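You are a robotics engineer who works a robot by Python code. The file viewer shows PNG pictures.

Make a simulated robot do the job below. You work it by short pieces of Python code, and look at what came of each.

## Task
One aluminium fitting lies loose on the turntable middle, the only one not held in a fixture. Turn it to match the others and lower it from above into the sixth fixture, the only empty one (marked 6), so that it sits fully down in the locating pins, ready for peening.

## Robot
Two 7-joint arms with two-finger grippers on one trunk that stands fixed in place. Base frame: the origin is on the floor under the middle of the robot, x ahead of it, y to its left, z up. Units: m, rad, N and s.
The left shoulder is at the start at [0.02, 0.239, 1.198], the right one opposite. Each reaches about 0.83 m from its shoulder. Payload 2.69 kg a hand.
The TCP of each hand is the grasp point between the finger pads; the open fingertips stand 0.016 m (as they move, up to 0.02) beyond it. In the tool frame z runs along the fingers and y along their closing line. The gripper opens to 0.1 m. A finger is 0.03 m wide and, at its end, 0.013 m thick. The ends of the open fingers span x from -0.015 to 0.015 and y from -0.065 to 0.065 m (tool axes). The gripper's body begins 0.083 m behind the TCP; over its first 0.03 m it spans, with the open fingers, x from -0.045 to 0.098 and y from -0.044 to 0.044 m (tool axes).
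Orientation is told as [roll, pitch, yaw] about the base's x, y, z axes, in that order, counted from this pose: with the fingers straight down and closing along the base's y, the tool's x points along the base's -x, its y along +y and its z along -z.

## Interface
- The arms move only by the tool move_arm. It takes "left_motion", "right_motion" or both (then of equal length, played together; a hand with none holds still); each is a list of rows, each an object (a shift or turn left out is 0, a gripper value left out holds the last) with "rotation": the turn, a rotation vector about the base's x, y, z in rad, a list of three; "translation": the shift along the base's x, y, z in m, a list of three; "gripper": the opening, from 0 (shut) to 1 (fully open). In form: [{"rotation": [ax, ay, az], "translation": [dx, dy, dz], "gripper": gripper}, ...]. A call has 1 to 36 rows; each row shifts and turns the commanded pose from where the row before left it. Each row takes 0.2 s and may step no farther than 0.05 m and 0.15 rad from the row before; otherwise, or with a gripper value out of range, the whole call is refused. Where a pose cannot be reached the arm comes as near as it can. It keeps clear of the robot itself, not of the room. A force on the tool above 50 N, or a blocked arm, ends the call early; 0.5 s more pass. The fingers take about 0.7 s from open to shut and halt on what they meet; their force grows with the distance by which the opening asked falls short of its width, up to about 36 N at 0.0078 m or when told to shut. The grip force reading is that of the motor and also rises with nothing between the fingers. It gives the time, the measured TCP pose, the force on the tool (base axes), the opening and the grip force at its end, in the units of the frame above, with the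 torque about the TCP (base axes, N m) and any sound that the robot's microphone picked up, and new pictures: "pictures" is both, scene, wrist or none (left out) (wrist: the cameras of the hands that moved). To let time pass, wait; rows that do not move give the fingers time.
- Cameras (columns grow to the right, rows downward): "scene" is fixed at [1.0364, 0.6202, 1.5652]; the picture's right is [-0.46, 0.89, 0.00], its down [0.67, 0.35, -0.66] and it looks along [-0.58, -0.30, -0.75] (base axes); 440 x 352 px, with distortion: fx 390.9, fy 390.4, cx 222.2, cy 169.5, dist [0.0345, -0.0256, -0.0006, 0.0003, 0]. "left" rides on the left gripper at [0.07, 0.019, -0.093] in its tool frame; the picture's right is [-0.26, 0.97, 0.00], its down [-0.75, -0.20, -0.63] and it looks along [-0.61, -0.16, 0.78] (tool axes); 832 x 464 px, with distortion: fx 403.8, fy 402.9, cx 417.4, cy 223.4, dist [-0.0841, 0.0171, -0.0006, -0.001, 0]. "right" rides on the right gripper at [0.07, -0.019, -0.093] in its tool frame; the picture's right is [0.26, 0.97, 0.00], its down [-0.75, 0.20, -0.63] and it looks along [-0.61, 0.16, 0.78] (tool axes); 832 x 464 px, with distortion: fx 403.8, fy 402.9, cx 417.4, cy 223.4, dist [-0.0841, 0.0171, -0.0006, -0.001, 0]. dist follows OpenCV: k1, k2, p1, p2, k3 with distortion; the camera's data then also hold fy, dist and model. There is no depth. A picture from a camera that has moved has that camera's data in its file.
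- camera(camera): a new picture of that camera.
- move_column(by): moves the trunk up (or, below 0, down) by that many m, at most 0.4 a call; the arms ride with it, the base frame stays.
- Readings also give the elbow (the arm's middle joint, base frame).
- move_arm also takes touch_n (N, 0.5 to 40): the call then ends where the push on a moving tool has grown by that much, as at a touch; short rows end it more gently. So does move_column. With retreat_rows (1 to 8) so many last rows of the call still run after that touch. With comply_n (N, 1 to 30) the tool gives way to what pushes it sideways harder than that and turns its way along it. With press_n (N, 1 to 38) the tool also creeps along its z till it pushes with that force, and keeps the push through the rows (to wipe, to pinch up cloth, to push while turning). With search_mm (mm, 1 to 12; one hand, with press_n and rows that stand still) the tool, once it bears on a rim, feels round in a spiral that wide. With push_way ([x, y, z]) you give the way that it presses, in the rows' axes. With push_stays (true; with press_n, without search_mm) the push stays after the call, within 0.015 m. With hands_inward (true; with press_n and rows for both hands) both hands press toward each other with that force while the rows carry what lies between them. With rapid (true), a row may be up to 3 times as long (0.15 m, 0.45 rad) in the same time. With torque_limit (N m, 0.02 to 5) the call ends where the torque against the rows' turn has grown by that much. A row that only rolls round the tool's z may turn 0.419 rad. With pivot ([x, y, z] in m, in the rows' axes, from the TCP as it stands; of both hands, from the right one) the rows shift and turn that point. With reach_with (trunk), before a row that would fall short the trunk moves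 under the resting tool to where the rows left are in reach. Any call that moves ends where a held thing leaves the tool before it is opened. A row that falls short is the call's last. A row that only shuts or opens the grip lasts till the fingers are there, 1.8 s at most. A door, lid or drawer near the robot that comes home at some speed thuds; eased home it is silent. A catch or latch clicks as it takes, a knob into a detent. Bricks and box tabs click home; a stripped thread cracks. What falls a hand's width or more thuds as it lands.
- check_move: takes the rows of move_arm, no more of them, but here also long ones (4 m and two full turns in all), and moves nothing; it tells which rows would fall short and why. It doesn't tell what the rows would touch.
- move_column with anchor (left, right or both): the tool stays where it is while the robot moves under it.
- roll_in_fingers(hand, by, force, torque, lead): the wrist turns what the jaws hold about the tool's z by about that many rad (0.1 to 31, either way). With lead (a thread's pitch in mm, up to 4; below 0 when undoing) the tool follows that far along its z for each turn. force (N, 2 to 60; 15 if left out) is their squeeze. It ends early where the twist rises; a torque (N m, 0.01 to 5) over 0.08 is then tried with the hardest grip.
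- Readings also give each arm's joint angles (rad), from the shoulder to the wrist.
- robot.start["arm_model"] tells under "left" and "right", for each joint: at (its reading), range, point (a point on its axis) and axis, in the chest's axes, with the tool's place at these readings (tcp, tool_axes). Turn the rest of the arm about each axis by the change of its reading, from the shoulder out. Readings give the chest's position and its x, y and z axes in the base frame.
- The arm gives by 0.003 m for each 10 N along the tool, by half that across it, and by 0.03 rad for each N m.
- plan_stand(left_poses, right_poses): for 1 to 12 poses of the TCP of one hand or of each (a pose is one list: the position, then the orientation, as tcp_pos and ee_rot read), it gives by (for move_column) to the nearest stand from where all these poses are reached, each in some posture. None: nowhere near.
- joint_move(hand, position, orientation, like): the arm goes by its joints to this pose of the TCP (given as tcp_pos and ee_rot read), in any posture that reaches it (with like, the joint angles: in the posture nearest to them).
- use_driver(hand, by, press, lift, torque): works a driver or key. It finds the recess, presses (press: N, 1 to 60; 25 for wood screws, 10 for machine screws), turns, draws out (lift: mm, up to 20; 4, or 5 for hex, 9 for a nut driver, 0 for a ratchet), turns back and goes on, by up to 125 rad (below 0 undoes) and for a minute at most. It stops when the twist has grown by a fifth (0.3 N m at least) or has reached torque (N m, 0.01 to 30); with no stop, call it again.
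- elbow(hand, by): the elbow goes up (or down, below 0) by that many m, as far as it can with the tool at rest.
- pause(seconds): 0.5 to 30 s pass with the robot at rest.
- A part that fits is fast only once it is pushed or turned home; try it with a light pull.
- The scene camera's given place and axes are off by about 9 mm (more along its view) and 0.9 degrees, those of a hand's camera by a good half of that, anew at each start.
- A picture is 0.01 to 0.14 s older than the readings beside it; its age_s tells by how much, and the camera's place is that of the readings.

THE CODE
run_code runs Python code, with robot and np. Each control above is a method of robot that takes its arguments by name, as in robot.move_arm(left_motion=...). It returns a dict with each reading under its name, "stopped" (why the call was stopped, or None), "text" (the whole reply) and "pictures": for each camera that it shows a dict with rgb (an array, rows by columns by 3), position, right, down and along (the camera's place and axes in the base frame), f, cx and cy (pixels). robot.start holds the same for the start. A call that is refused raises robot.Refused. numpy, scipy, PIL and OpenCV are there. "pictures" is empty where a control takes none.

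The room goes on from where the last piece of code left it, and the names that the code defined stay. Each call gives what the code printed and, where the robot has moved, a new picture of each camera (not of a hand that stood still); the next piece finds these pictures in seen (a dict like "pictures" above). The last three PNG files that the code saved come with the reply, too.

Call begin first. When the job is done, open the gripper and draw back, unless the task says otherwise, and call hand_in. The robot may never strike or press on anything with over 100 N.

Request:
begin()

```text
The code runs in /workdir/runs/start0.
t: 0.0
left_tcp_pos: [0.3085, 0.4475, 1.0924]
left_ee_rot: [-0.003, 0.0, 0.001]
left_contact_force: [-0.7, -0.1, 0.2]
left_ft_torque: [0.02, -0.01, -0.01]
left_gripper_width: 0.1002
left_grip_force: 0.0
left_joint angles: [2.972, 0.225, -0.613, 2.124, -0.103, -0.74, -0.567]
left_elbow: [0.0968, 0.3247, 1.4983]
right_tcp_pos: [0.3618, 0.0504, 1.0655]
right_ee_rot: [-0.001, 0.0, 0.001]
right_contact_force: [0.6, 0.1, 0.0]
right_ft_torque: [0.02, -0.02, -0.02]
right_gripper_width: 0.1001
right_grip_force: 0.0
right_joint angles: [2.054, 0.089, 1.326, 1.772, 2.002, 1.306, -1.576]
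right_elbow: [0.3115, -0.2403, 1.3415]
trunk travel left (down, up): [-0.425, 0.265]
chest position: [0.0205, 0.0002, 1.1976]
chest axes: [[0.9999, -0.0005, -0.0172], [0.0005, 1.0, -0.0001], [0.0172, 0.0001, 0.9999]]
at 0 s; pictures: scene, right, left
```

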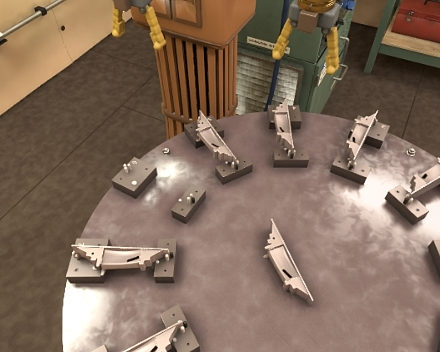

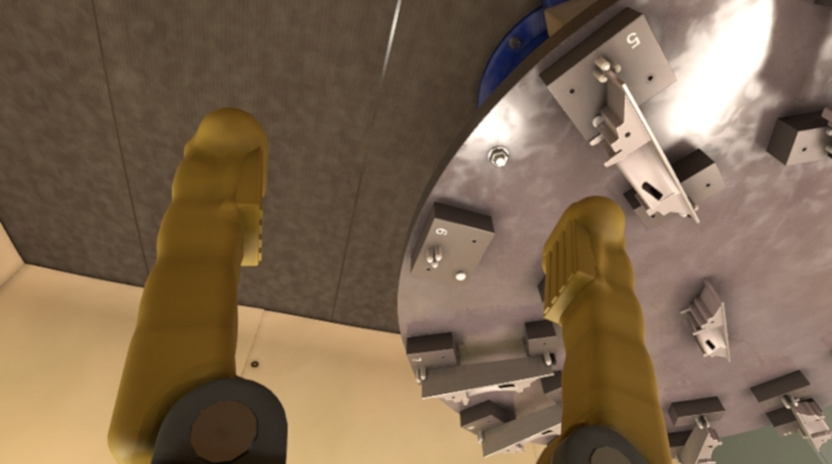

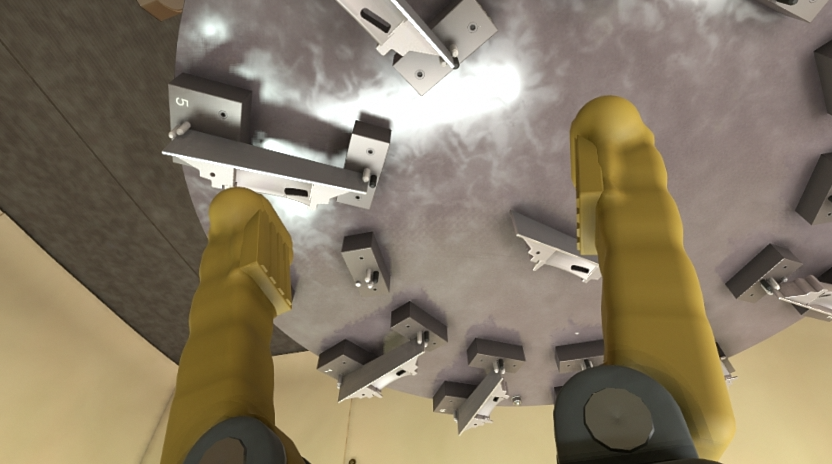

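```python
import numpy as np, cv2
from PIL import Image
print(robot.start.keys())
for k,v in robot.start['pictures'].items():
    print(k,{a:(b if a!='rgb' else b.shape) for a,b in v.items()})
print(robot.start['arm_model'])
def save(img,name,s=1,crop=None):
    if crop is not None:
        x0,y0,x1,y1=crop; img=img[y0:y1,x0:x1]
    im=cv2.resize(img,None,fx=s,fy=s,interpolation=cv2.INTER_CUBIC)
    Image.fromarray(im).save(name)
P0=robot.start['pictures']
save(P0['scene']['rgb'],'scene.png',3)
save(P0['left']['rgb'],'left.png',2)
save(P0['right']['rgb'],'right.png',2)
```

```text
dict_keys(['stopped', 'text', 't', 'left_tcp_pos', 'left_ee_rot', 'left_contact_force', 'left_ft_torque', 'left_gripper_width', 'left_grip_force', 'left_joint angles', 'left_elbow', 'right_tcp_pos', 'right_ee_rot', 'right_contact_force', 'right_ft_torque', 'right_gripper_width', 'right_grip_force', 'right_joint angles', 'right_elbow', 'trunk travel left (down, up)', 'chest position', 'chest axes', 'pictures', 'arm_model'])
scene {'position': array([1.0364, 0.6202, 1.5652]), 'right': array([-0.4642,  0.8858,  0.    ]), 'down': array([ 0.6684,  0.3503, -0.6561]), 'along': array([-0.5812, -0.3045, -0.7547]), 'f': 390.9, 'cx': 222.2, 'cy': 169.5, 'fy': 390.4, 'dist': array([ 0.0345, -0.0256, -0.0006,  0.0003,  0.    ]), 'model': 'radial', 'age_s': 0.034, 'rgb': (352, 440, 3)}
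right {'position': array([0.2917, 0.0306, 1.1591]), 'right': array([-0.2581,  0.9661, -0.0012]), 'down': array([0.7507, 0.2013, 0.6293]), 'along': array([ 0.6082,  0.1615, -0.7771]), 'f': 403.8, 'cx': 417.4, 'cy': 223.4, 'fy': 402.9, 'dist': array([-0.0841,  0.0171, -0.0006, -0.001 ,  0.    ]), 'model': 'radial', 'age_s': 0.034, 'rgb': (464, 832, 3)}
left {'position': array([0.2398, 0.4669, 1.1849]), 'right': array([ 0.2591,  0.9659, -0.0024]), 'down': array([ 0.7502, -0.1997,  0.6304]), 'along': array([ 0.6084, -0.1651, -0.7763]), 'f': 403.8, 'cx': 417.4, 'cy': 223.4, 'fy': 402.9, 'dist': array([-0.0841,  0.0171, -0.0006, -0.001 ,  0.    ]), 'model': 'radial', 'age_s': 0.052, 'rgb': (464, 832, 3)}
{'left': {'at': [2.97212, 0.22445, -0.61226, 2.12354, -0.10228, -0.74072, -0.5681], 'range': [[-1.15192, 2.96706], [-0.40143, 2.56563], [-2.56563, 2.56563], [0.03491, 2.51327], [-2.86234, 2.86234], [-2.00713, 2.00713], [-3.00197, 3.00197]], 'point': [[-0.0007, 0.1697, 0.0004], [-0.0007, 0.2387, 0.0004], [0.0136, 0.2603, 0.0936], [0.0704, 0.327, 0.3037], [0.1429, 0.3756, 0.2556], [0.2632, 0.4485, 0.1101], [0.2651, 0.4483, 0.0551]], 'axis': [[0.0, -1.0, -0.0001], [-0.9884, 0.0, 0.1516], [-0.1478, -0.2224, -0.9637], [-0.5957, 0.7978, -0.0928], [-0.5943, -0.3601, 0.7191], [0.5374, -0.843, 0.022], [-0.0349, 0.0039, 0.9994]], 'slides': [False, False, False, False, False, False, False], 'tcp': [0.2704, 0.4477, -0.0948], 'tool_axes': [[-0.9994, 0.0002, -0.0349], [0.0003, 1.0, -0.0039], [0.0349, -0.0039, -0.9994]]}, 'right': {'at': [2.05443, 0.08971, 1.32645, 1.77186, 2.00259, 1.30603, -1.57638], 'range': [[-1.15192, 2.96706], [-0.40143, 2.56563], [-2.56563, 2.56563], [0.03491, 2.51327], [-2.86234, 2.86234], [-2.00713, 2.00713], [-3.00197, 3.00197]], 'point': [[-0.0007, -0.1699, 0.0004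], [-0.0007, -0.2389, 0.0004], [0.0838, -0.2476, 0.0467], [0.2867, -0.2392, 0.1496], [0.3145, -0.1442, 0.1374], [0.3173, 0.051, 0.0843], [0.3192, 0.051, 0.0293]], 'axis': [[0.0, -1.0, -0.0001], [0.4802, 0.0001, -0.8772], [0.8736, -0.0896, 0.4783], [-0.4469, 0.241, 0.8615], [0.0141, 0.9648, -0.2626], [-0.9994, 0.0053, -0.0341], [0.034, -0.0012, -0.9994]], 'slides': [False, False, False, False, False, False, False], 'tcp': [0.3243, 0.0508, -0.1206], 'tool_axes': [[-0.9994, -0.0003, -0.034], [-0.0002, 1.0, -0.0012], [0.034, -0.0012, -0.9994]]}}
at 0 s; pictures: scene.png, left.png, right.png
```

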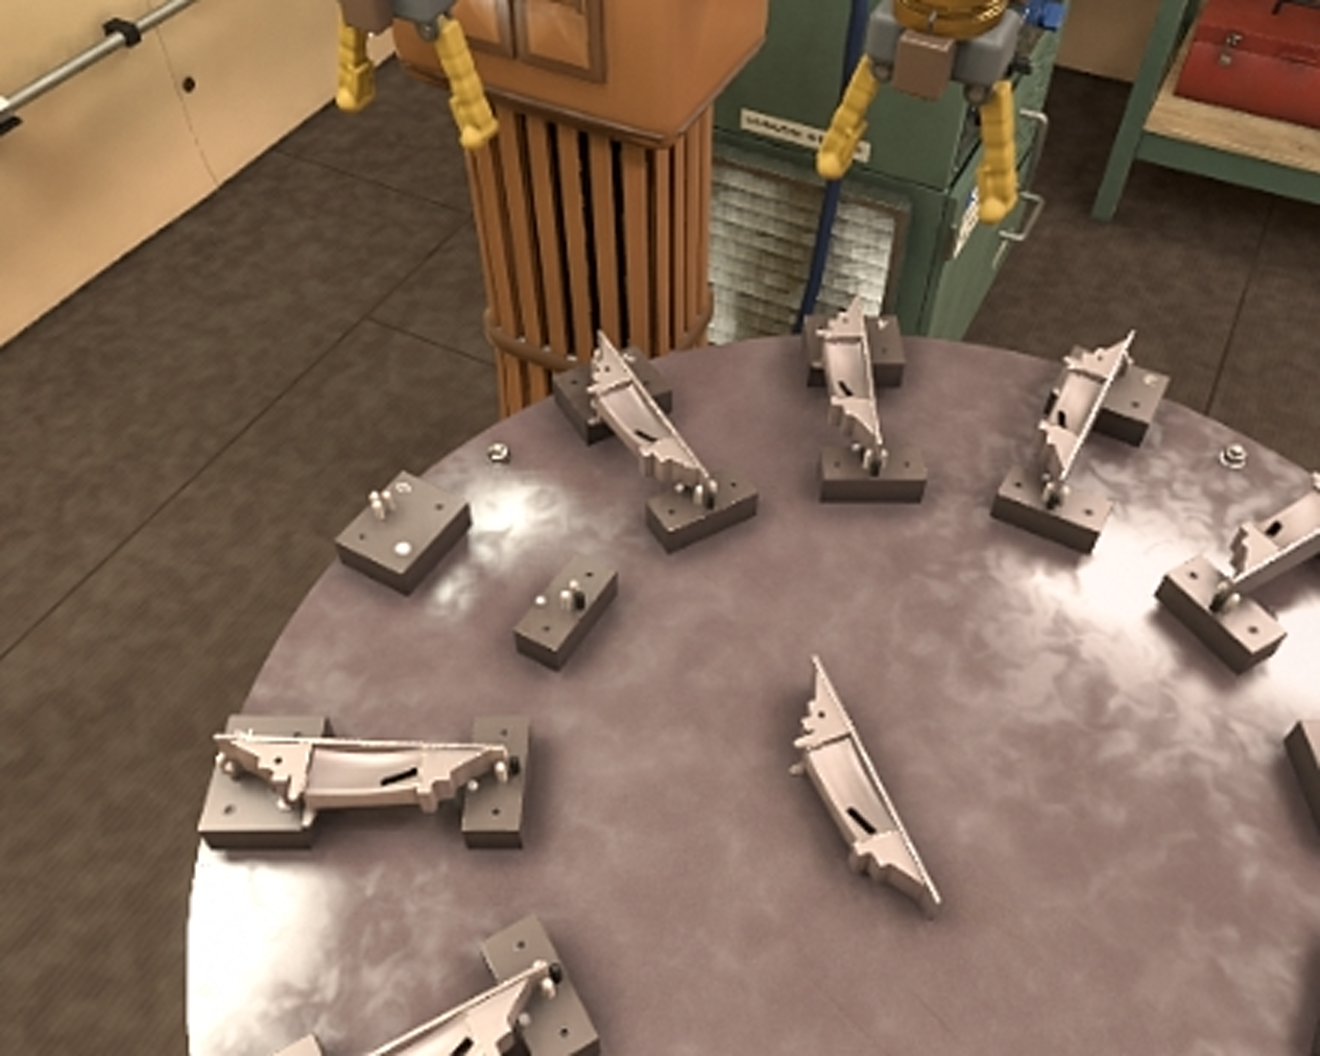

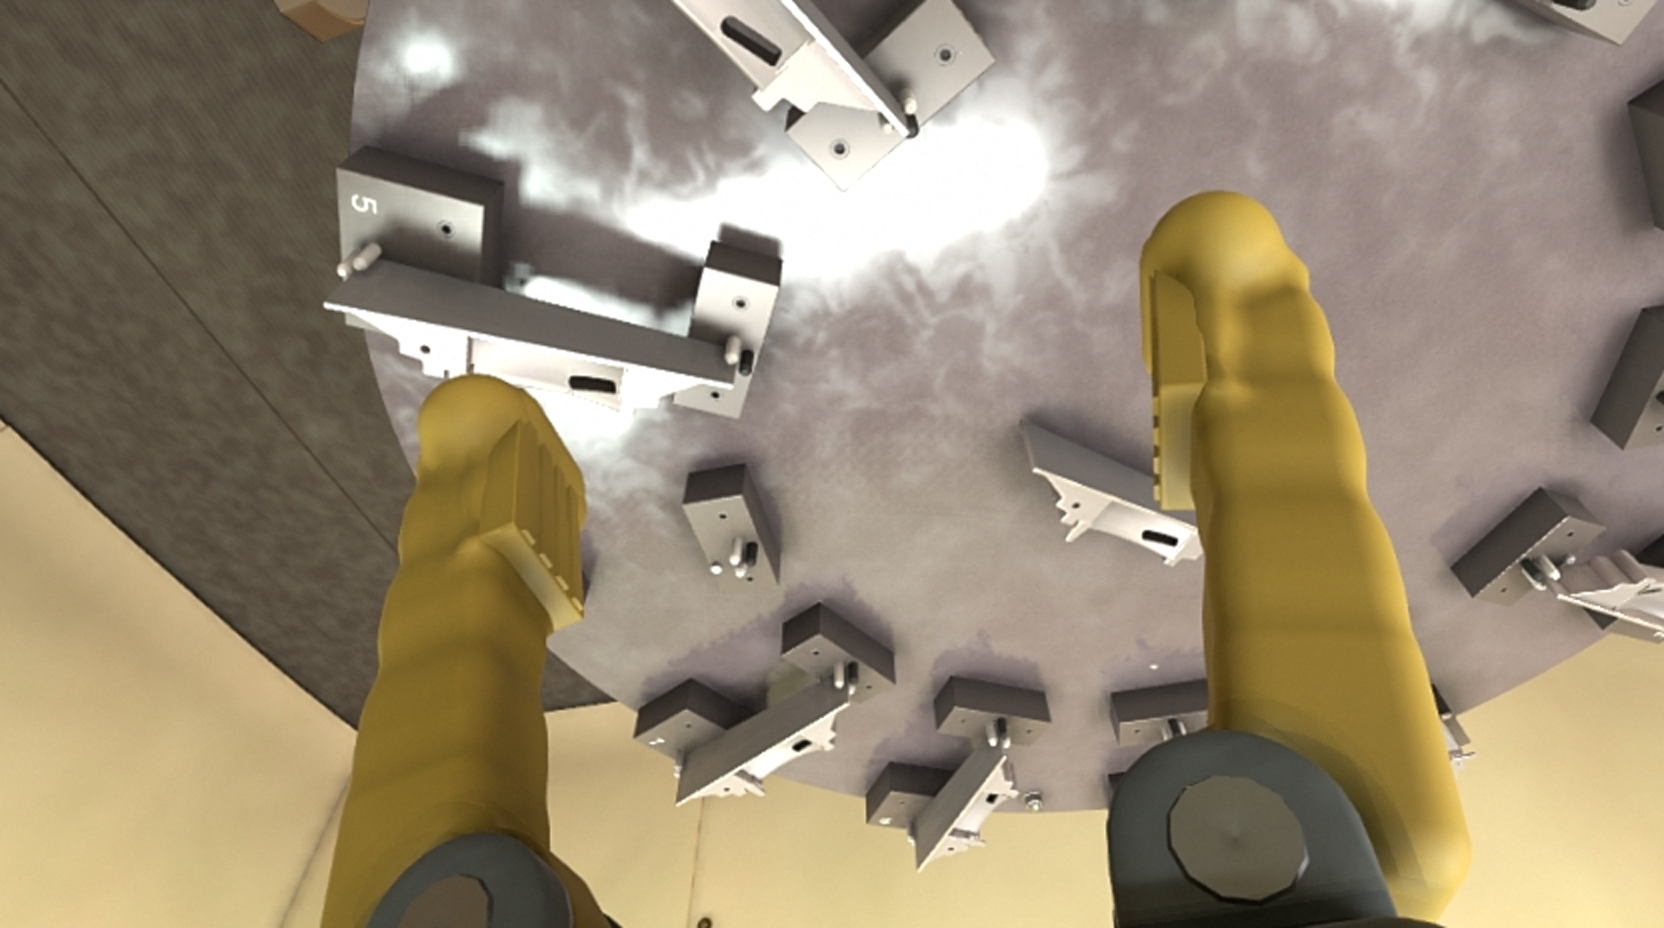

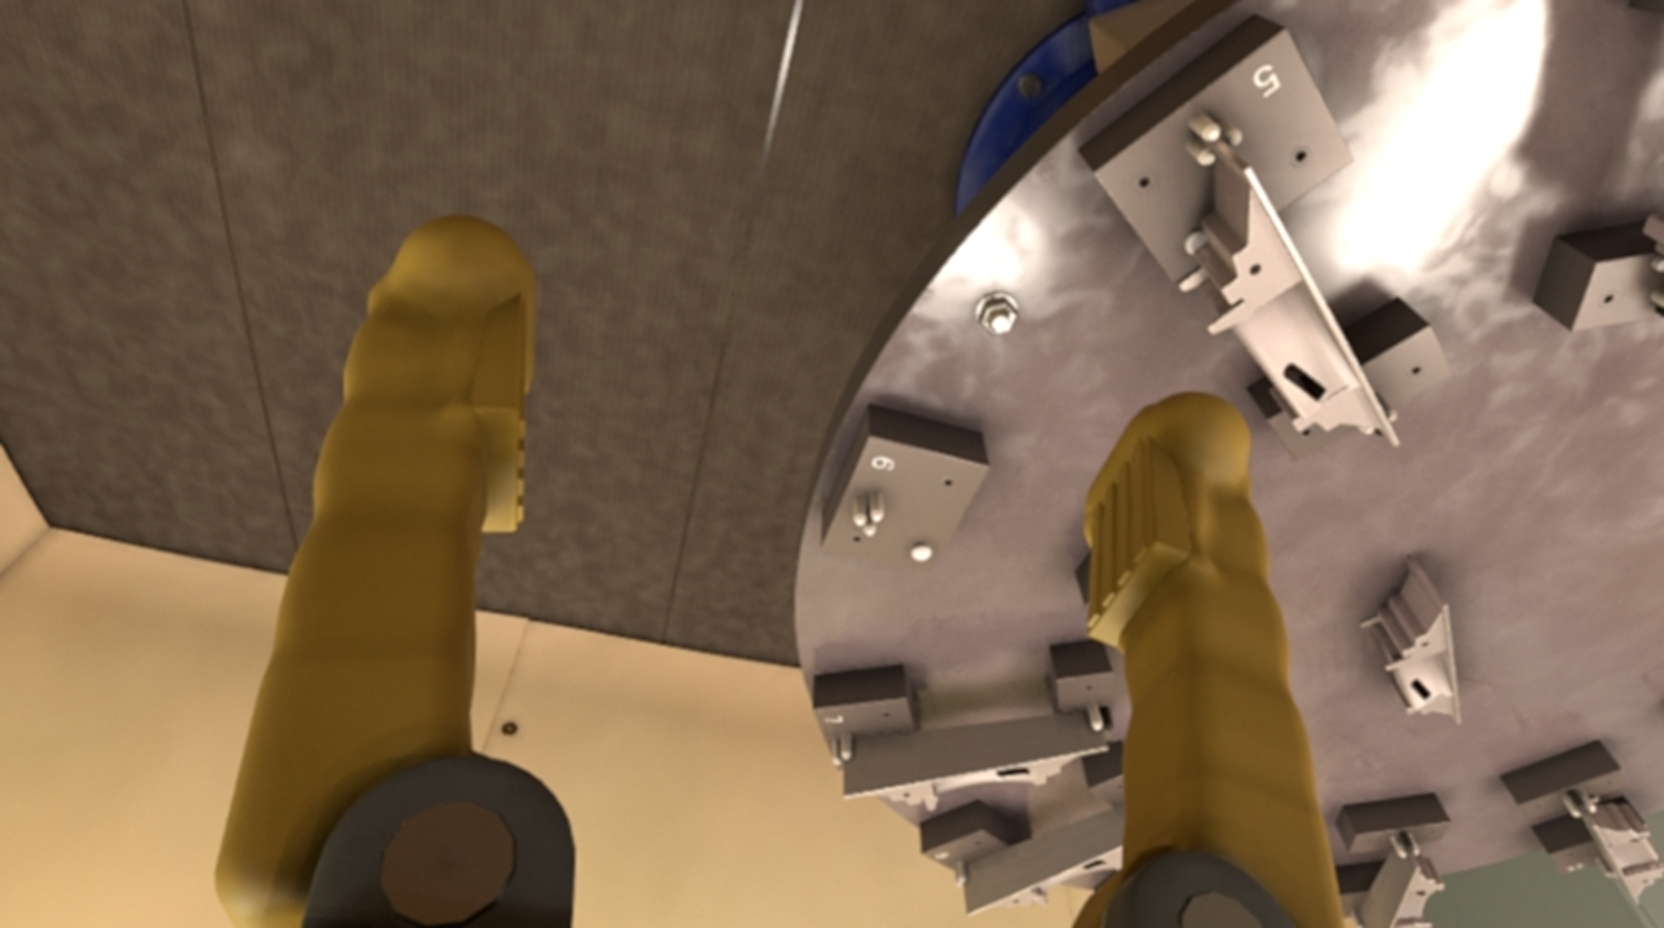

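```python
from scipy.spatial.transform import Rotation as Rot
def Kd(c):
    return np.array([[c['f'],0,c['cx']],[0,c.get('fy',c['f']),c['cy']],[0,0,1.]]), np.array(c.get('dist',np.zeros(5)),float)
def Rc(c): return np.stack([c['right'],c['down'],c['along']],1)
def ray(c,u,v):
    K,d=Kd(c)
    p=cv2.undistortPointsIter(np.array([[[u,v]]],float),K,d,None,None,(cv2.TERM_CRITERIA_COUNT|cv2.TERM_CRITERIA_EPS,50,1e-9))[0,0]
    r=Rc(c)@np.array([p[0],p[1],1.]); return np.array(c['position'],float), r/np.linalg.norm(r)
def onz(c,u,v,z):
    o,r=ray(c,u,v); return o+r*(z-o[2])/r[2]
def proj(c,P):
    P=np.atleast_2d(P); K,d=Kd(c)
    q=(P-c['position'])@Rc(c)
    return cv2.projectPoints(q.reshape(-1,1,3),np.zeros(3),np.zeros(3),K,d)[0].reshape(-1,2)
def tri(obs):
    A=np.zeros((3,3));b=np.zeros(3)
    for c,u,v in obs:
        o,r=ray(c,u,v);M=np.eye(3)-np.outer(r,r);A+=M;b+=M@o
    P=np.linalg.solve(A,b)
    return P,[np.round(proj(c,P)[0]-[u,v],1) for c,u,v in obs]
np.set_printoptions(precision=4,suppress=True)
S,L,R=P0['scene'],P0['left'],P0['right']
print('loose tall tip top',tri([(S,815/3,657/3),(L,1033/2,468/2),(R,1447/2,607/2)]))
print('loose low tip top',tri([(S,939/3,903/3),(R,1459/2,722/2)]))
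print('5 tall tip',tri([(S,601/3,332/3),(L,327/2,305/2),(R,1249/2,172/2)]))
print('5 low tip',tri([(S,712/3,480/3),(L,731/2,385/2),(R,1397/2,443/2)]))
print('6 pad',tri([(S,403/3,548/3),(R,921/2,552/2)]))
print('6 pad inner',tri([(S,541/3,600/3),(L,716/2,568/2)]))
print('bolt',tri([(S,498/3,452/3),(R,1000/2,320/2)]))
print('7 tall tip',tri([(S,216/3,737/3),(L,679/2,803/2),(R,846/2,796/2)]))
print('7 low tip',tri([(S,507/3,748/3),(L,848/2,703/2),(R,1107/2,748/2)]))
```

```text
loose tall tip top (array([0.5569, 0.4961, 0.8454]), [array([ 1.8, -0.3]), array([-0.3,  5.4]), array([-1.7, -4.3])])
loose low tip top (array([0.6868, 0.6348, 0.835 ]), [array([ 1. , -0.5]), array([-1.6,  0.1])])
5 tall tip (array([0.3486, 0.1988, 0.8763]), [array([1.7, 0.9]), array([-2.8,  4.8]), array([-1.6, -3.2])])
5 low tip (array([0.4481, 0.3568, 0.8603]), [array([1.2, 0.1]), array([-0.5,  4.2]), array([-0.9, -3.2])])
6 pad (array([0.6089, 0.1629, 0.8372]), [array([1.6, 0.1]), array([-2.9,  1.2])])
6 pad inner (array([0.5995, 0.2851, 0.8284]), [array([1.5, 1.2]), array([-3.1,  1.6])])
bolt (array([0.4659, 0.157 , 0.8138]), [array([ 1.5, -0.2]), array([-3.7,  1.4])])
7 tall tip (array([0.821 , 0.1768, 0.8732]), [array([3.3, 1.4]), array([-1.4,  4.3]), array([-2.2, -2.2])])
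7 low tip (array([0.7327, 0.3431, 0.8601]), [array([1.6, 0.3]), array([-0.4,  4.2]), array([-1.1, -3.4])])
at 0 s; pictures: none, as the robot has not moved
```

```python
R0=np.diag([-1.,1,-1])
def e2R(e): return Rot.from_euler('xyz',e).as_matrix()@R0
def R2e(Rm): return Rot.from_matrix(Rm@R0).as_euler('xyz')
def Rz(d): return Rot.from_euler('z',d,degrees=True).as_matrix()
def Ry(d): return Rot.from_euler('y',d,degrees=True).as_matrix()
def Rx(d): return Rot.from_euler('x',d,degrees=True).as_matrix()
def toolR(head,tilt,flip=False,side=0):
    # fingers lean toward 'head' (deg) by tilt; flip puts the camera on the far (upper) side
    return Rz(head)@Rx(side)@Ry(-tilt)@(Rz(180) if flip else np.eye(3))@R0
last=dict(robot.start)
def upd(r):
    global last
    last.update({k:v for k,v in r.items() if k!='pictures'}); return r
def pose(h): return np.array(last[h+'_tcp_pos'],float), e2R(last[h+'_ee_rot'])
print(repr(last['left_tcp_pos']),repr(last['left_ee_rot']))
def rows_to(p0,Ra,p1,Rb,step=0.03,astep=0.1,n=None):
    d=np.array(p1)-p0; rv=Rot.from_matrix(Rb@Ra.T).as_rotvec()
    if n is None: n=max(1,int(np.ceil(max(np.linalg.norm(d)/step,np.linalg.norm(rv)/astep))))
    return [{'translation':(d/n).tolist(),'rotation':(rv/n).tolist()} for _ in range(n)]
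for flip in (False,True):
  for tilt in (0,10,20,25,30,35,40):
    ps=[[0.615,0.555,0.835]+R2e(toolR(47,tilt,flip)).tolist(),[0.615,0.555,0.93]+R2e(toolR(47,tilt,flip)).tolist(),
        [0.60,0.215,0.865]+R2e(toolR(88,tilt,flip)).tolist(),[0.60,0.215,0.93]+R2e(toolR(88,tilt,flip)).tolist()]
    try:
        r=robot.plan_stand(left_poses=ps); print(flip,tilt,r['text'])
    except robot.Refused as e: print(flip,tilt,'ref',e)
```

```text
[0.3085, 0.4475, 1.0924] [-0.003, 0.0, 0.001]
False 0 by: None
False 10 by: None
False 20 by: None
False 25 by: None
False 30 by: None
False 35 by: None
False 40 by: None
True 0 by: None
True 10 by: None
True 20 by: None
True 25 by: None
True 30 by: None
True 35 by: None
True 40 by: None
at 0 s; pictures: scene
```

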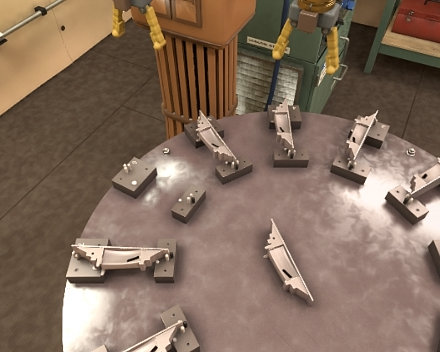

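```python
from scipy.optimize import least_squares
AM=robot.start['arm_model']
def fk(h,q,full=False):
    m=AM[h]; T=np.eye(4); pts=[]
    for i in range(7):
        a=np.array(m['axis'][i]);a=a/np.linalg.norm(a);p=np.array(m['point'][i])
        pts.append(T[:3,:3]@p+T[:3,3])
        Ri=Rot.from_rotvec(a*(q[i]-m['at'][i])).as_matrix()
        Ti=np.eye(4);Ti[:3,:3]=Ri;Ti[:3,3]=p-Ri@p;T=T@Ti
    p=T[:3,:3]@np.array(m['tcp'])+T[:3,3]; Rm=T[:3,:3]@np.array(m['tool_axes']).T
    return (p,Rm,pts) if full else (p,Rm)
def chest(): return np.array(last['chest position']),np.array(last['chest axes']).T
cp,cR=chest()
for h in('left','right'):
    p,Rm=fk(h,last[h+'_joint angles']); print(cp+cR@p,last[h+'_tcp_pos'],R2e(cR@Rm))
for nm,pos,hd in(('pick',[0.615,0.555,0.835],47),('place',[0.60,0.215,0.865],88)):
  for flip in (False,True):
    out=[]
    for tilt in (0,10,20,30,40,50):
        r=robot.plan_stand(left_poses=[pos+R2e(toolR(hd,tilt,flip)).tolist()]); out.append((tilt,r.get('by')))
    print(nm,flip,out)
```

```text
[0.2892 0.448  1.0978] [0.3085, 0.4475, 1.0924] [-0.0039 -0.0174  0.0007]
[0.3426 0.0509 1.071 ] [0.3618, 0.0504, 1.0655] [-0.0021 -0.0169  0.0001]
pick False [(0, None), (10, None), (20, None), (30, -0.2), (40, -0.2), (50, -0.2)]
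pick True [(0, None), (10, None), (20, None), (30, -0.2), (40, -0.2), (50, -0.2)]
place False [(0, -0.1), (10, -0.1), (20, -0.1), (30, None), (40, None), (50, None)]
place True [(0, -0.1), (10, -0.1), (20, -0.1), (30, None), (40, None), (50, None)]
at 0 s; pictures: scene
```

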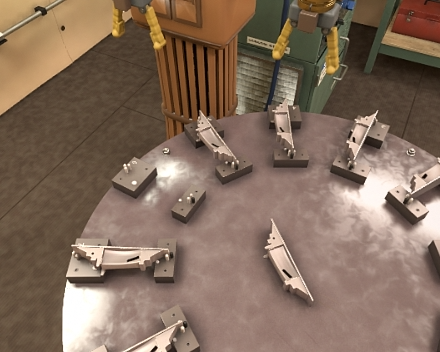

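```python
views=[]
def go(h,p1,Rb=None,step=0.03,astep=0.1,grip=None,check=True,**kw):
    p0,Ra=pose(h)
    if Rb is None: Rb=Ra
    rows=rows_to(p0,Ra,p1,Rb,step,astep)
    if grip is not None:
        for r in rows: r['gripper']=grip
    if check and len(rows)<=36:
        c=robot.check_move(**{h+'_motion':rows})
        print('CHECK',c['text'][:400])
    return rows
def run(h,rows,**kw):
    for i in range(0,len(rows),36):
        r=upd(robot.move_arm(**{h+'_motion':rows[i:i+36]},**kw))
        if r['stopped']: print('STOPPED',r['stopped']);break
    return r
def st(h='left'):
    print(h,'pos',last[h+'_tcp_pos'],'rot',last[h+'_ee_rot'],'F',last[h+'_contact_force'],'T',last[h+'_ft_torque'],'w',last[h+'_gripper_width'],'gf',last[h+'_grip_force'],'\n  q',last[h+'_joint angles'],'elbow',last[h+'_elbow'],'chest',last['chest position'])
rows=go('right',[0.33,-0.2,1.15])
r=run('right',rows); print(r['text'])
rows=go('left',[0.42,0.30,1.0],toolR(0,0))
```

```text
CHECK every row is in reach
t: 3.2
left_tcp_pos: [0.3089, 0.4462, 1.0929]
left_ee_rot: [-0.005, 0.0, 0.001]
left_contact_force: [0.0, 0.1, 1.2]
left_ft_torque: [0.02, -0.01, 0.0]
left_gripper_width: 0.1002
left_grip_force: 0.1
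left_joint angles: [2.971, 0.225, -0.609, 2.126, -0.101, -0.74, -0.565]
left_elbow: [0.0977, 0.3278, 1.5003]
right_tcp_pos: [0.3285, -0.1999, 1.1498]
right_ee_rot: [-0.001, 0.0, 0.001]
right_contact_force: [0.1, 0.0, 0.9]
right_ft_torque: [-0.03, -0.03, 0.0]
right_gripper_width: 0.1001
right_grip_force: 0.1
right_joint angles: [2.292, 0.909, 1.339, 2.215, 2.107, 1.59, -1.881]
right_elbow: [0.196, -0.475, 1.3405]
right joints allow a turn about the tool's z of: [5.411, -1.222]
trunk travel left (down, up): [-0.425, 0.265]
chest position: [0.0204, 0.0001, 1.1976]
chest axes: [[0.9999, 0.0002, -0.0171], [-0.0002, 1.0, 0.0], [0.0171, 0.0, 0.9999]]
CHECK every row is in reach
at 3 s; pictures: scene, right
```

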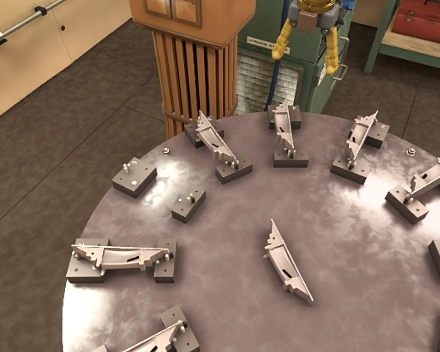

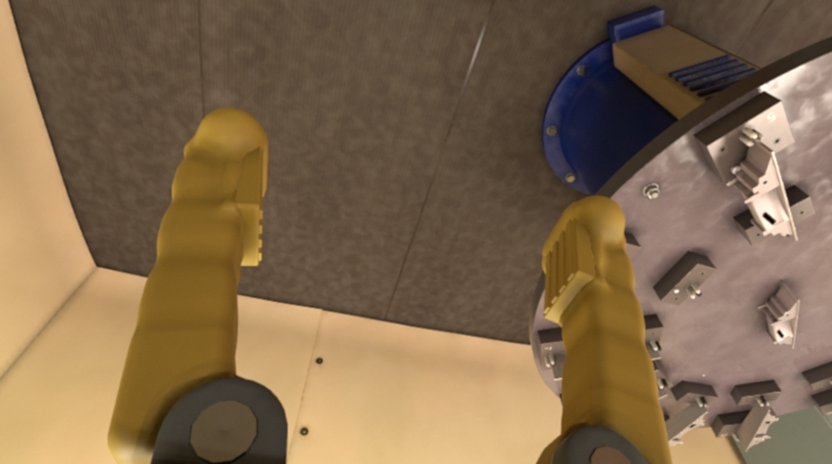

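```python
def snap(name=None,cam='left',s=2):
    r=robot.camera(camera=cam); c=r['pictures'][cam]
    if cam!='scene':
        c=dict(c); 
        upd(r)
        c['tcp'],c['R']=pose(cam); c['name']=name; c['cam']=cam
    views.append(c)
    if name: save(c['rgb'],name+'.png',s)
    return c
r=upd(robot.move_column(by=-0.1)); st()
rows=go('left',[0.55,0.225,0.94],toolR(15,0))
r=run('left',rows); st()
c=snap('v0'); print({k:v for k,v in c.items() if k!='rgb'})
```

```text
left pos [0.3084, 0.4457, 0.9942] rot [-0.005, 0.0, 0.001] F [-0.4, 0.8, 0.7] T [0.0, -0.04, -0.01] w 0.1002 gf 0.2 
  q [2.964, 0.229, -0.604, 2.122, -0.103, -0.735, -0.562] elbow [0.0986, 0.3266, 1.4018] chest [0.0186, -0.0011, 1.1009]
CHECK every row is in reach
left pos [0.5483, 0.2263, 0.939] rot [-0.001, -0.005, 0.263] F [0.0, -0.6, -0.1] T [-0.02, -0.02, 0.02] w 0.1002 gf 0.1 
  q [2.339, -0.152, -0.15, 1.414, 0.265, -0.932, 0.108] elbow [0.2687, 0.1983, 1.3027] chest [0.0186, -0.001, 1.1011]
{'position': array([0.4756, 0.2259, 1.0313]), 'right': array([-0.0012,  1.    ,  0.001 ]), 'down': array([0.773 , 0.0003, 0.6344]), 'along': array([ 0.6344,  0.0015, -0.773 ]), 'f': 403.8, 'cx': 417.4, 'cy': 223.4, 'fy': 402.9, 'dist': array([-0.0841,  0.0171, -0.0006, -0.001 ,  0.    ]), 'model': 'radial', 'age_s': 0.037, 'tcp': array([0.5483, 0.2263, 0.939 ]), 'R': array([[-0.9656, -0.26  ,  0.0051],
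       [-0.26  ,  0.9656,  0.0003],
       [-0.005 , -0.001 , -1.    ]]), 'name': 'v0', 'cam': 'left'}
at 9 s; pictures: scene, right, left, v0.png
```

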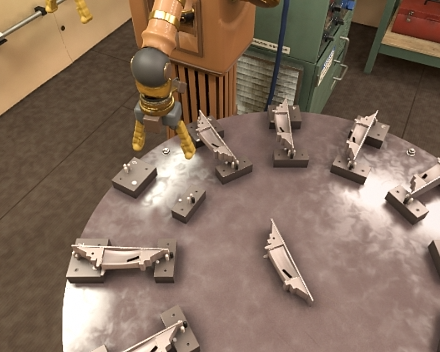

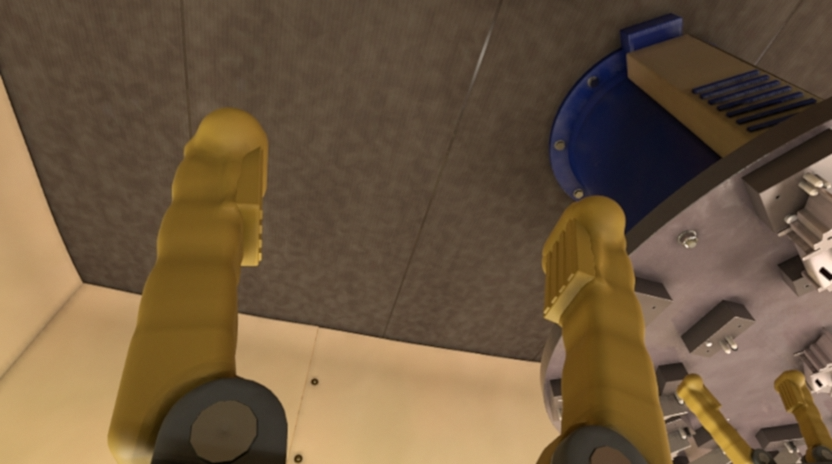

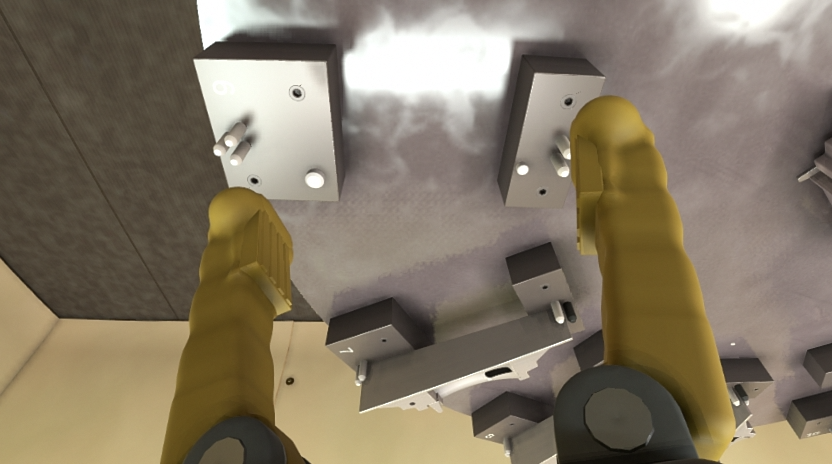

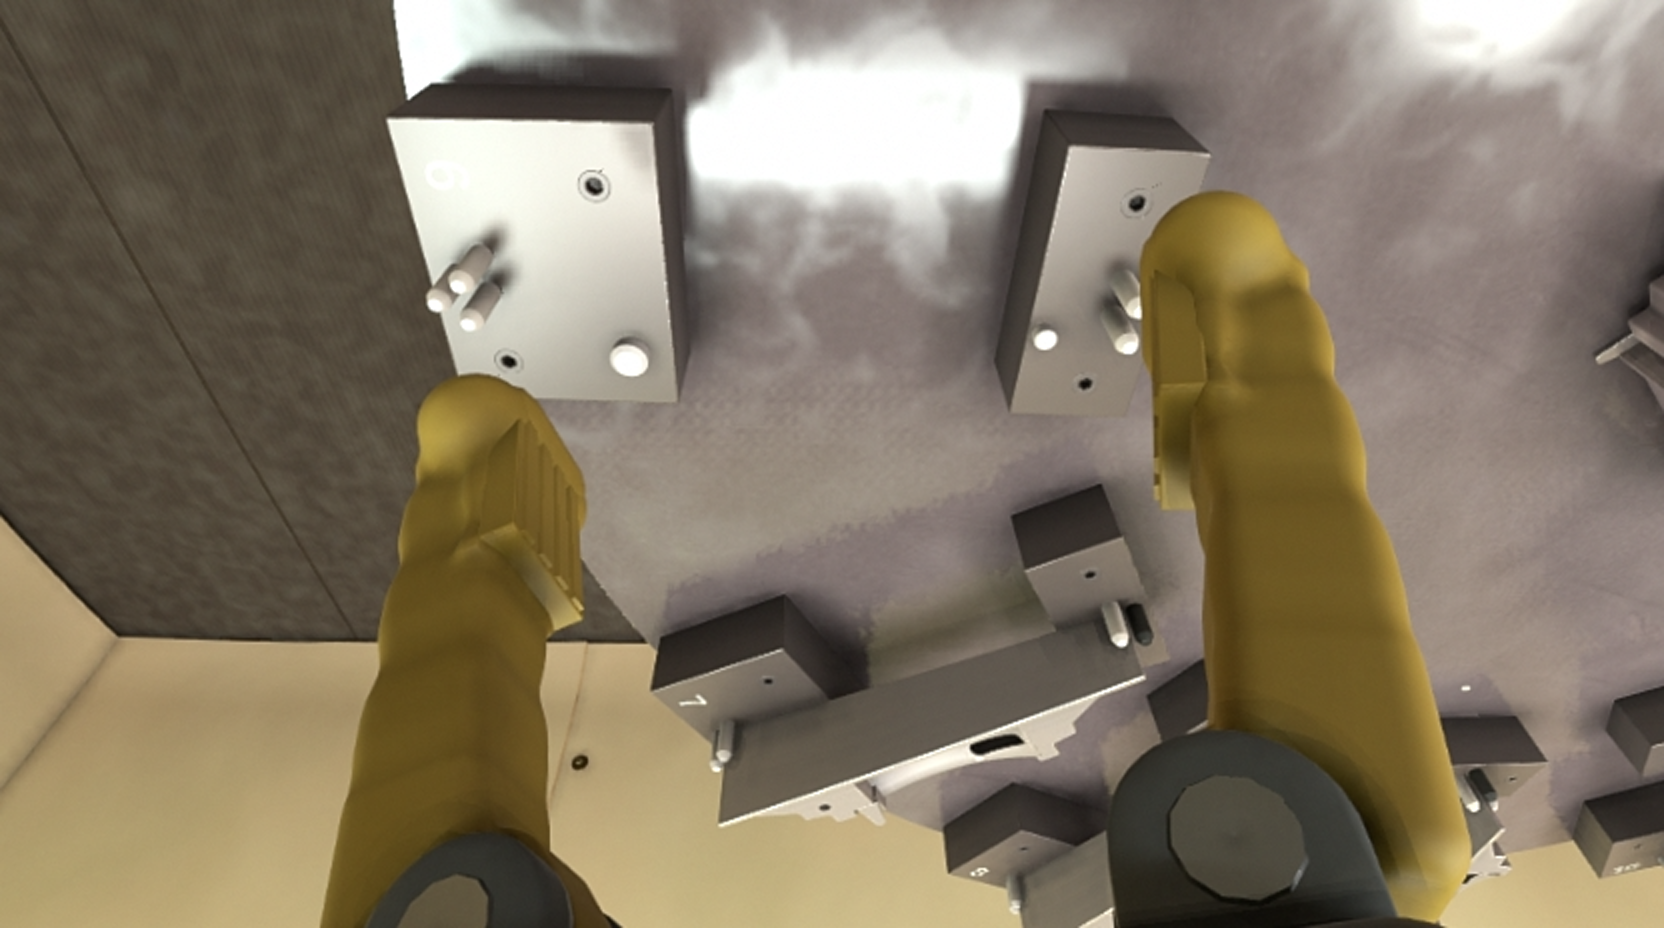

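```python
def mv(p,Rb=None,h='left',**kw):
    p0,Ra=pose(h)
    if Rb is None: Rb=Ra
    kk={k:kw.pop(k) for k in('step','astep') if k in kw}
    rows=rows_to(p0,Ra,p,Rb,**kk)
    c=robot.check_move(**{h+'_motion':rows_to(p0,Ra,p,Rb,n=min(36,len(rows)))})
    if 'every row is in reach' not in c['text']:
        print('NOT MOVED:',c['text']); return None
    r=run(h,rows,**kw); return r
def rest(t=0.6): return upd(robot.pause(seconds=t))
if mv([0.585,0.18,0.91],toolR(15,-10)): rest(); st(); snap('v1')
if mv([0.585,0.285,0.91],toolR(15,-10)): rest(); st(); snap('v2')
if mv([0.58,0.19,0.93],toolR(70,0)): rest(); st(); snap('v3')
```

```text
left pos [0.585, 0.1806, 0.9095] rot [0.002, 0.178, 0.262] F [0.1, 0.3, 1.0] T [0.01, 0.0, -0.02] w 0.1002 gf 0.1 
  q [2.044, -0.159, -0.141, 0.916, 0.262, -1.295, 0.232] elbow [0.3181, 0.1932, 1.2187] chest [0.0188, -0.001, 1.1011]
left pos [0.5828, 0.285, 0.9103] rot [0.002, 0.178, 0.262] F [-0.6, 0.2, 0.5] T [0.01, -0.03, 0.01] w 0.1002 gf 0.0 
  q [2.042, 0.016, -0.192, 0.918, 0.199, -1.299, 0.079] elbow [0.3226, 0.2496, 1.2216] chest [0.0188, -0.001, 1.1011]
left pos [0.5804, 0.1902, 0.9312] rot [-0.003, -0.005, 1.216] F [0.1, -0.4, 0.0] T [0.0, 0.01, 0.0] w 0.1002 gf 0.2 
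  q [2.215, -0.279, -0.269, 1.206, 0.435, -1.054, 1.058] elbow [0.2875, 0.1569, 1.2625] chest [0.0189, 0.0011, 1.0977]
at 16 s; pictures: scene, left, v1.png, v2.png, v3.png
```

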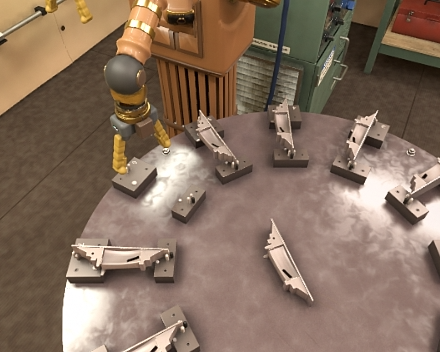

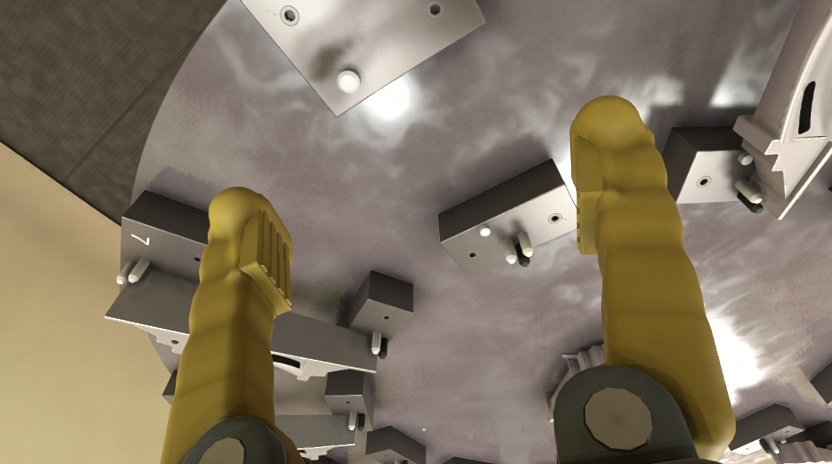

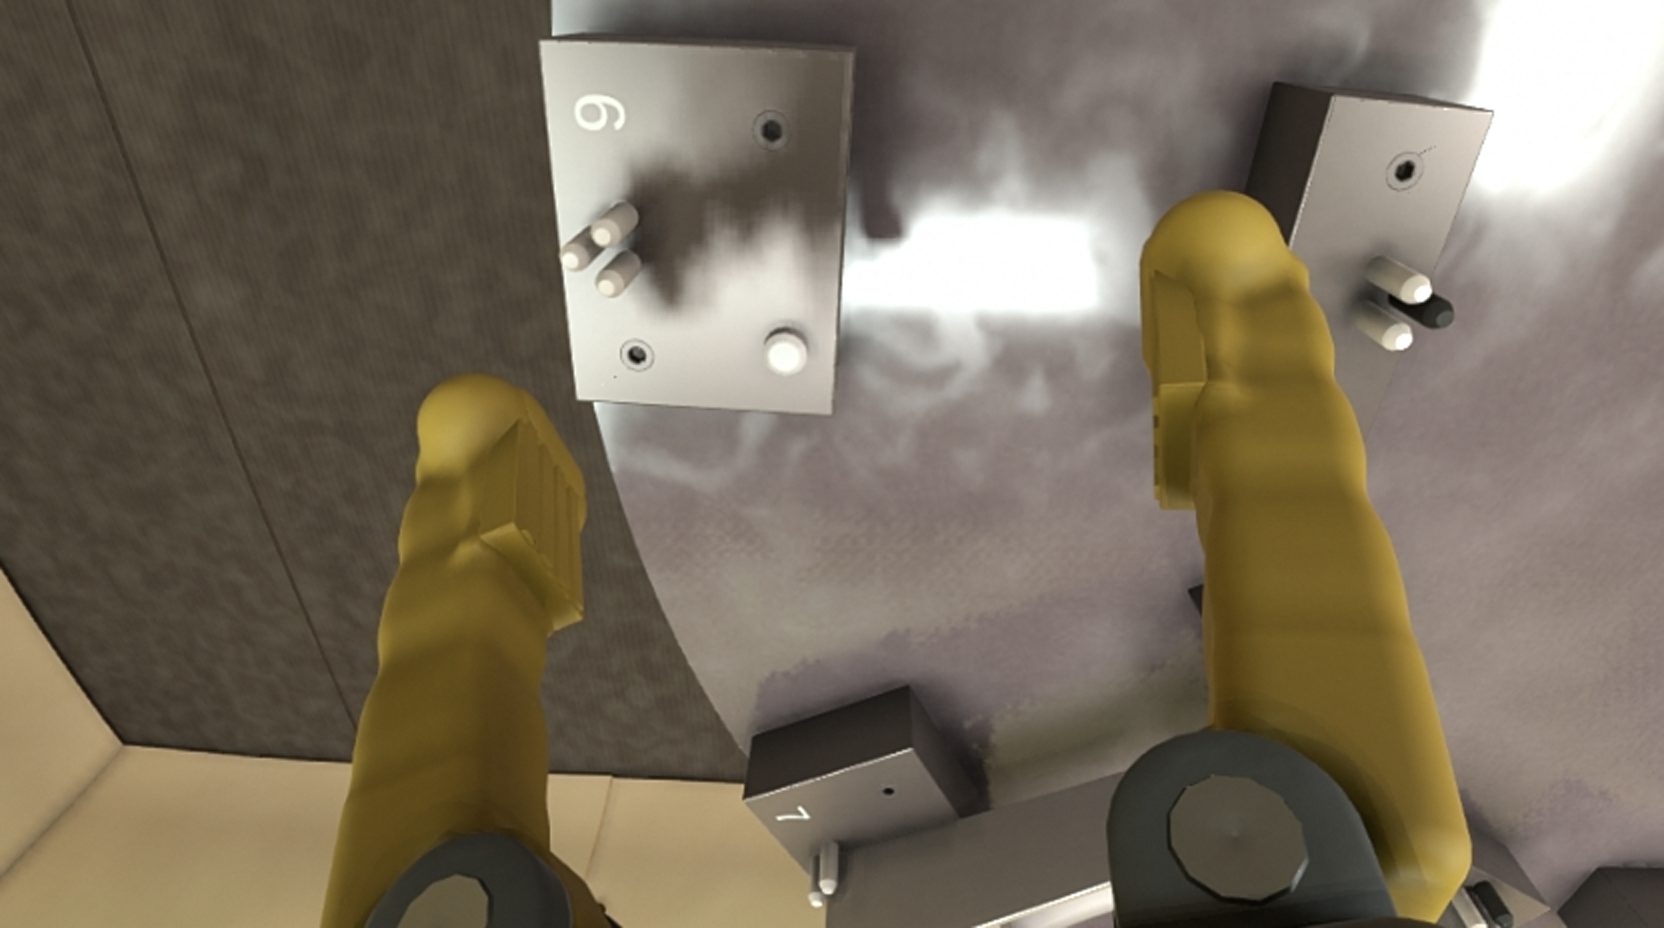

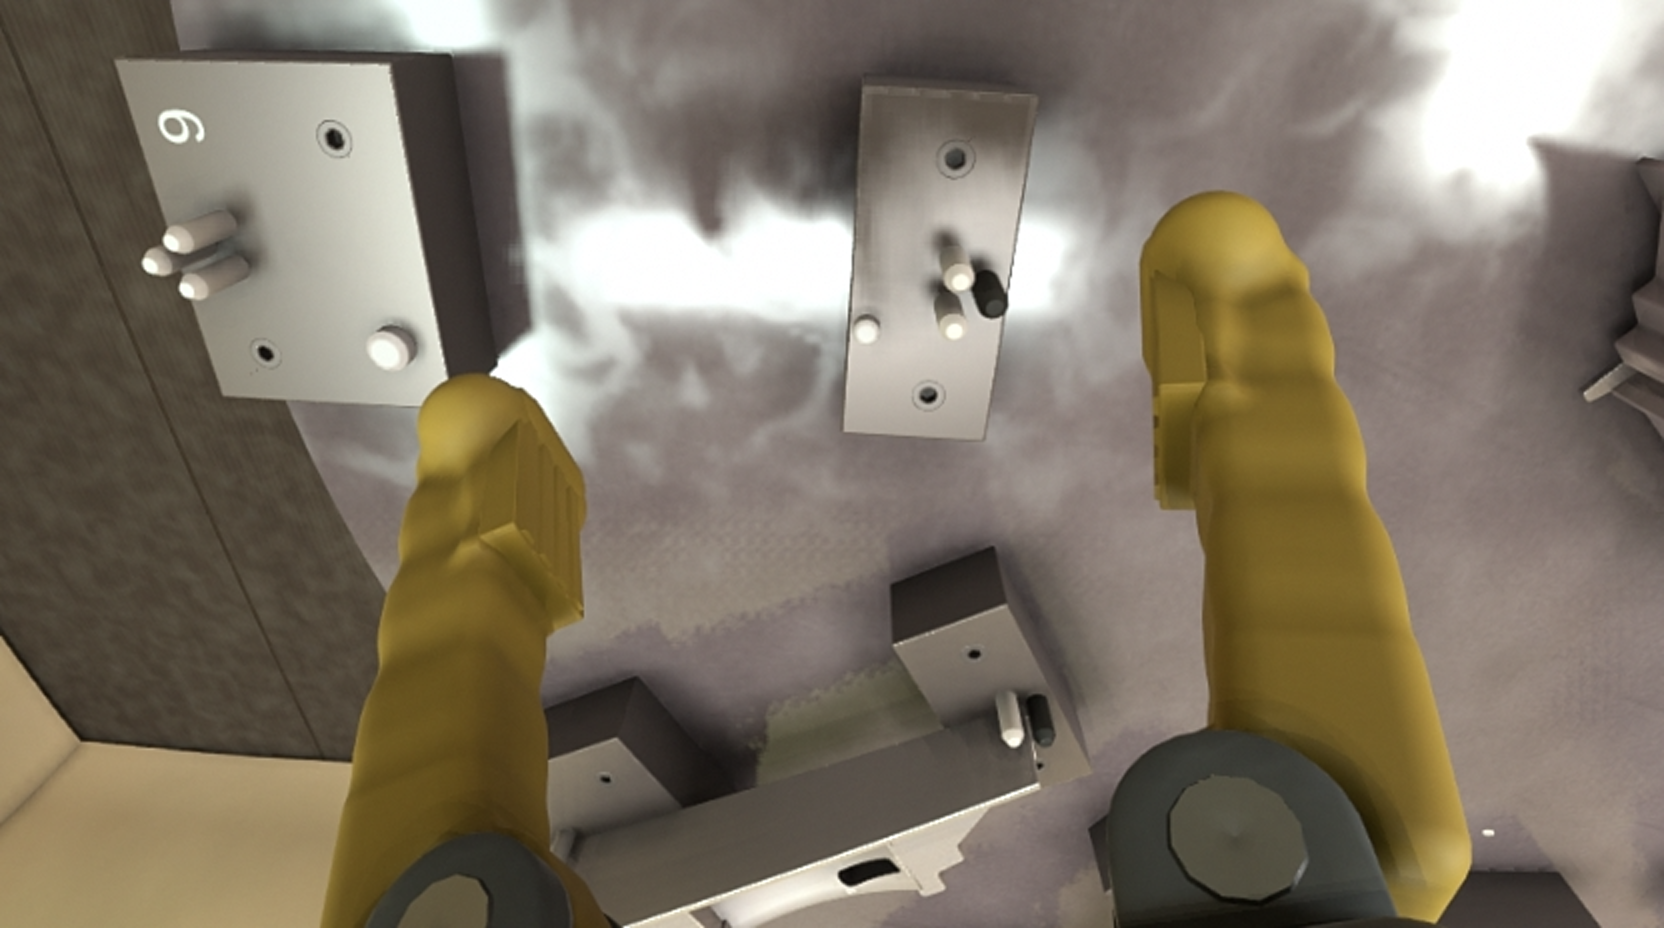

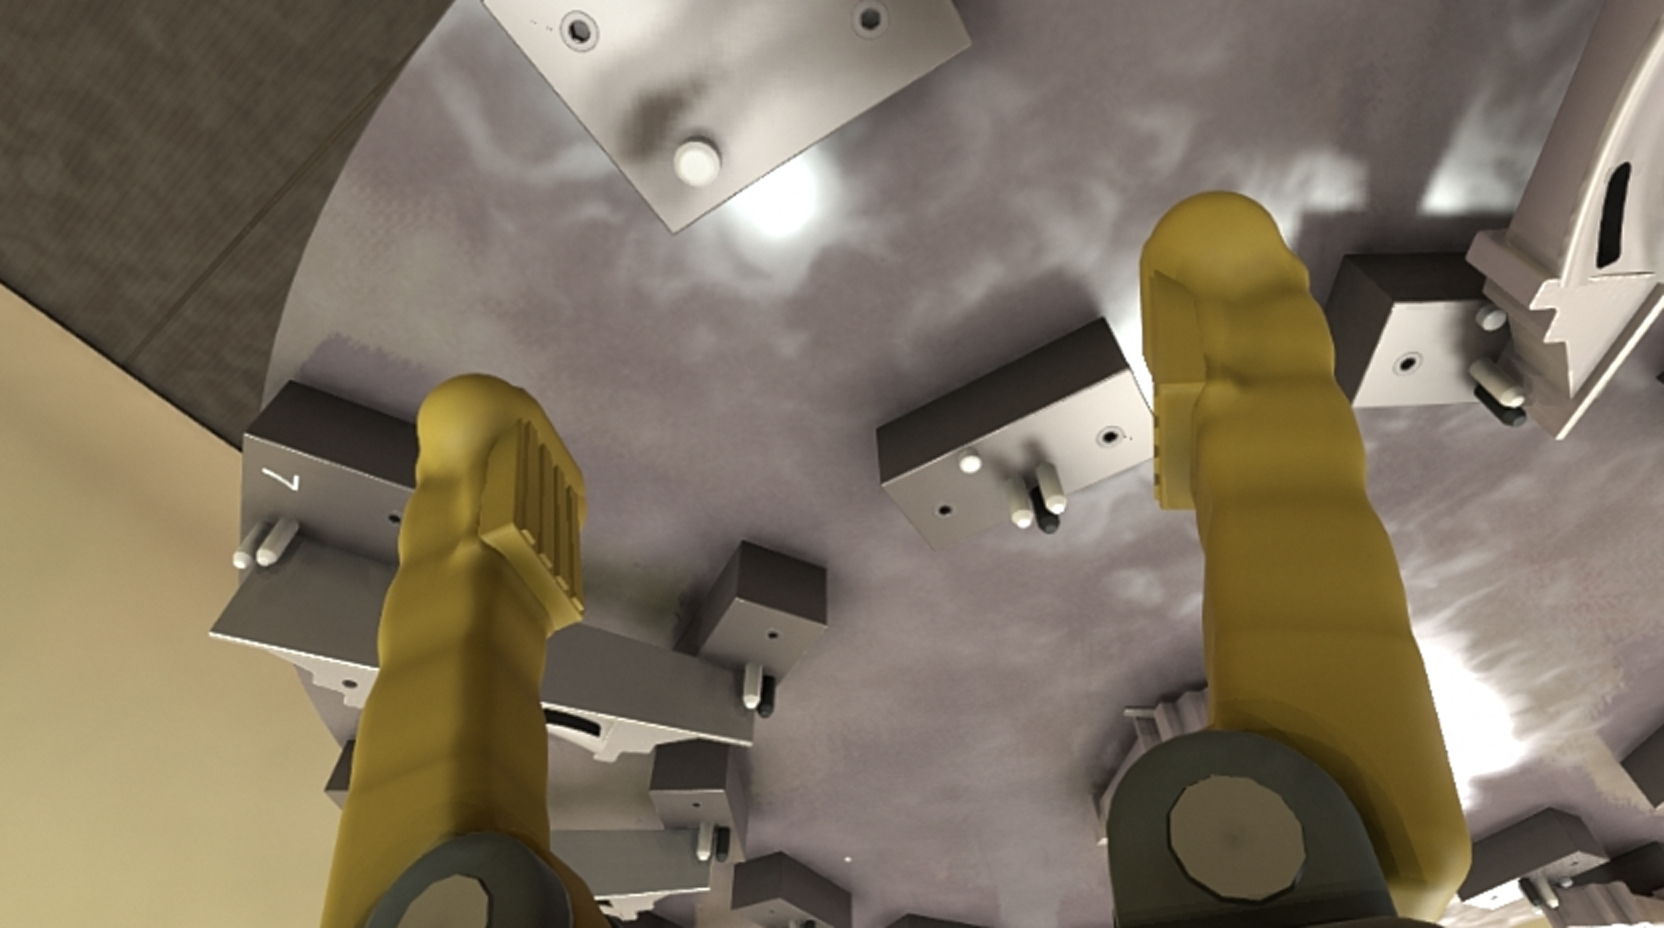

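```python
mv([0.57,0.22,0.95],toolR(0,0))
if mv([0.565,0.22,0.95],toolR(-40,-8)): rest(); st(); snap('v4')
if mv([0.585,0.23,0.94],toolR(88,22,True)): rest(); st(); snap('v5')
if mv([0.585,0.29,0.93],toolR(88,15,True)): rest(); st(); snap('v6')
```

```text
left pos [0.564, 0.2196, 0.9518] rot [-0.006, 0.147, -0.701] F [1.1, -0.1, 0.3] T [-0.01, 0.0, 0.0] w 0.1002 gf 0.1 
  q [2.241, -0.017, 0.099, 1.148, -0.159, -1.204, -0.555] elbow [0.2906, 0.2317, 1.2731] chest [0.0188, 0.0005, 1.0958]
left pos [0.5857, 0.2293, 0.9376] rot [0.0, 0.375, -1.601] F [-0.3, 0.1, -0.3] T [0.0, -0.01, -0.02] w 0.1002 gf 0.2 
  q [2.203, -0.089, 0.147, 1.157, -0.49, -1.127, -1.208] elbow [0.2963, 0.2074, 1.2634] chest [0.0188, 0.0005, 1.0958]
left pos [0.5837, 0.2919, 0.931] rot [0.003, 0.266, -1.608] F [0.0, 0.3, -0.9] T [0.0, -0.01, -0.03] w 0.1002 gf 0.0 
  q [2.222, 0.086, 0.136, 1.213, -0.496, -1.045, -1.335] elbow [0.2944, 0.2606, 1.2689] chest [0.0188, 0.0005, 1.0958]
at 26 s; pictures: scene, left, v4.png, v5.png, v6.png
```

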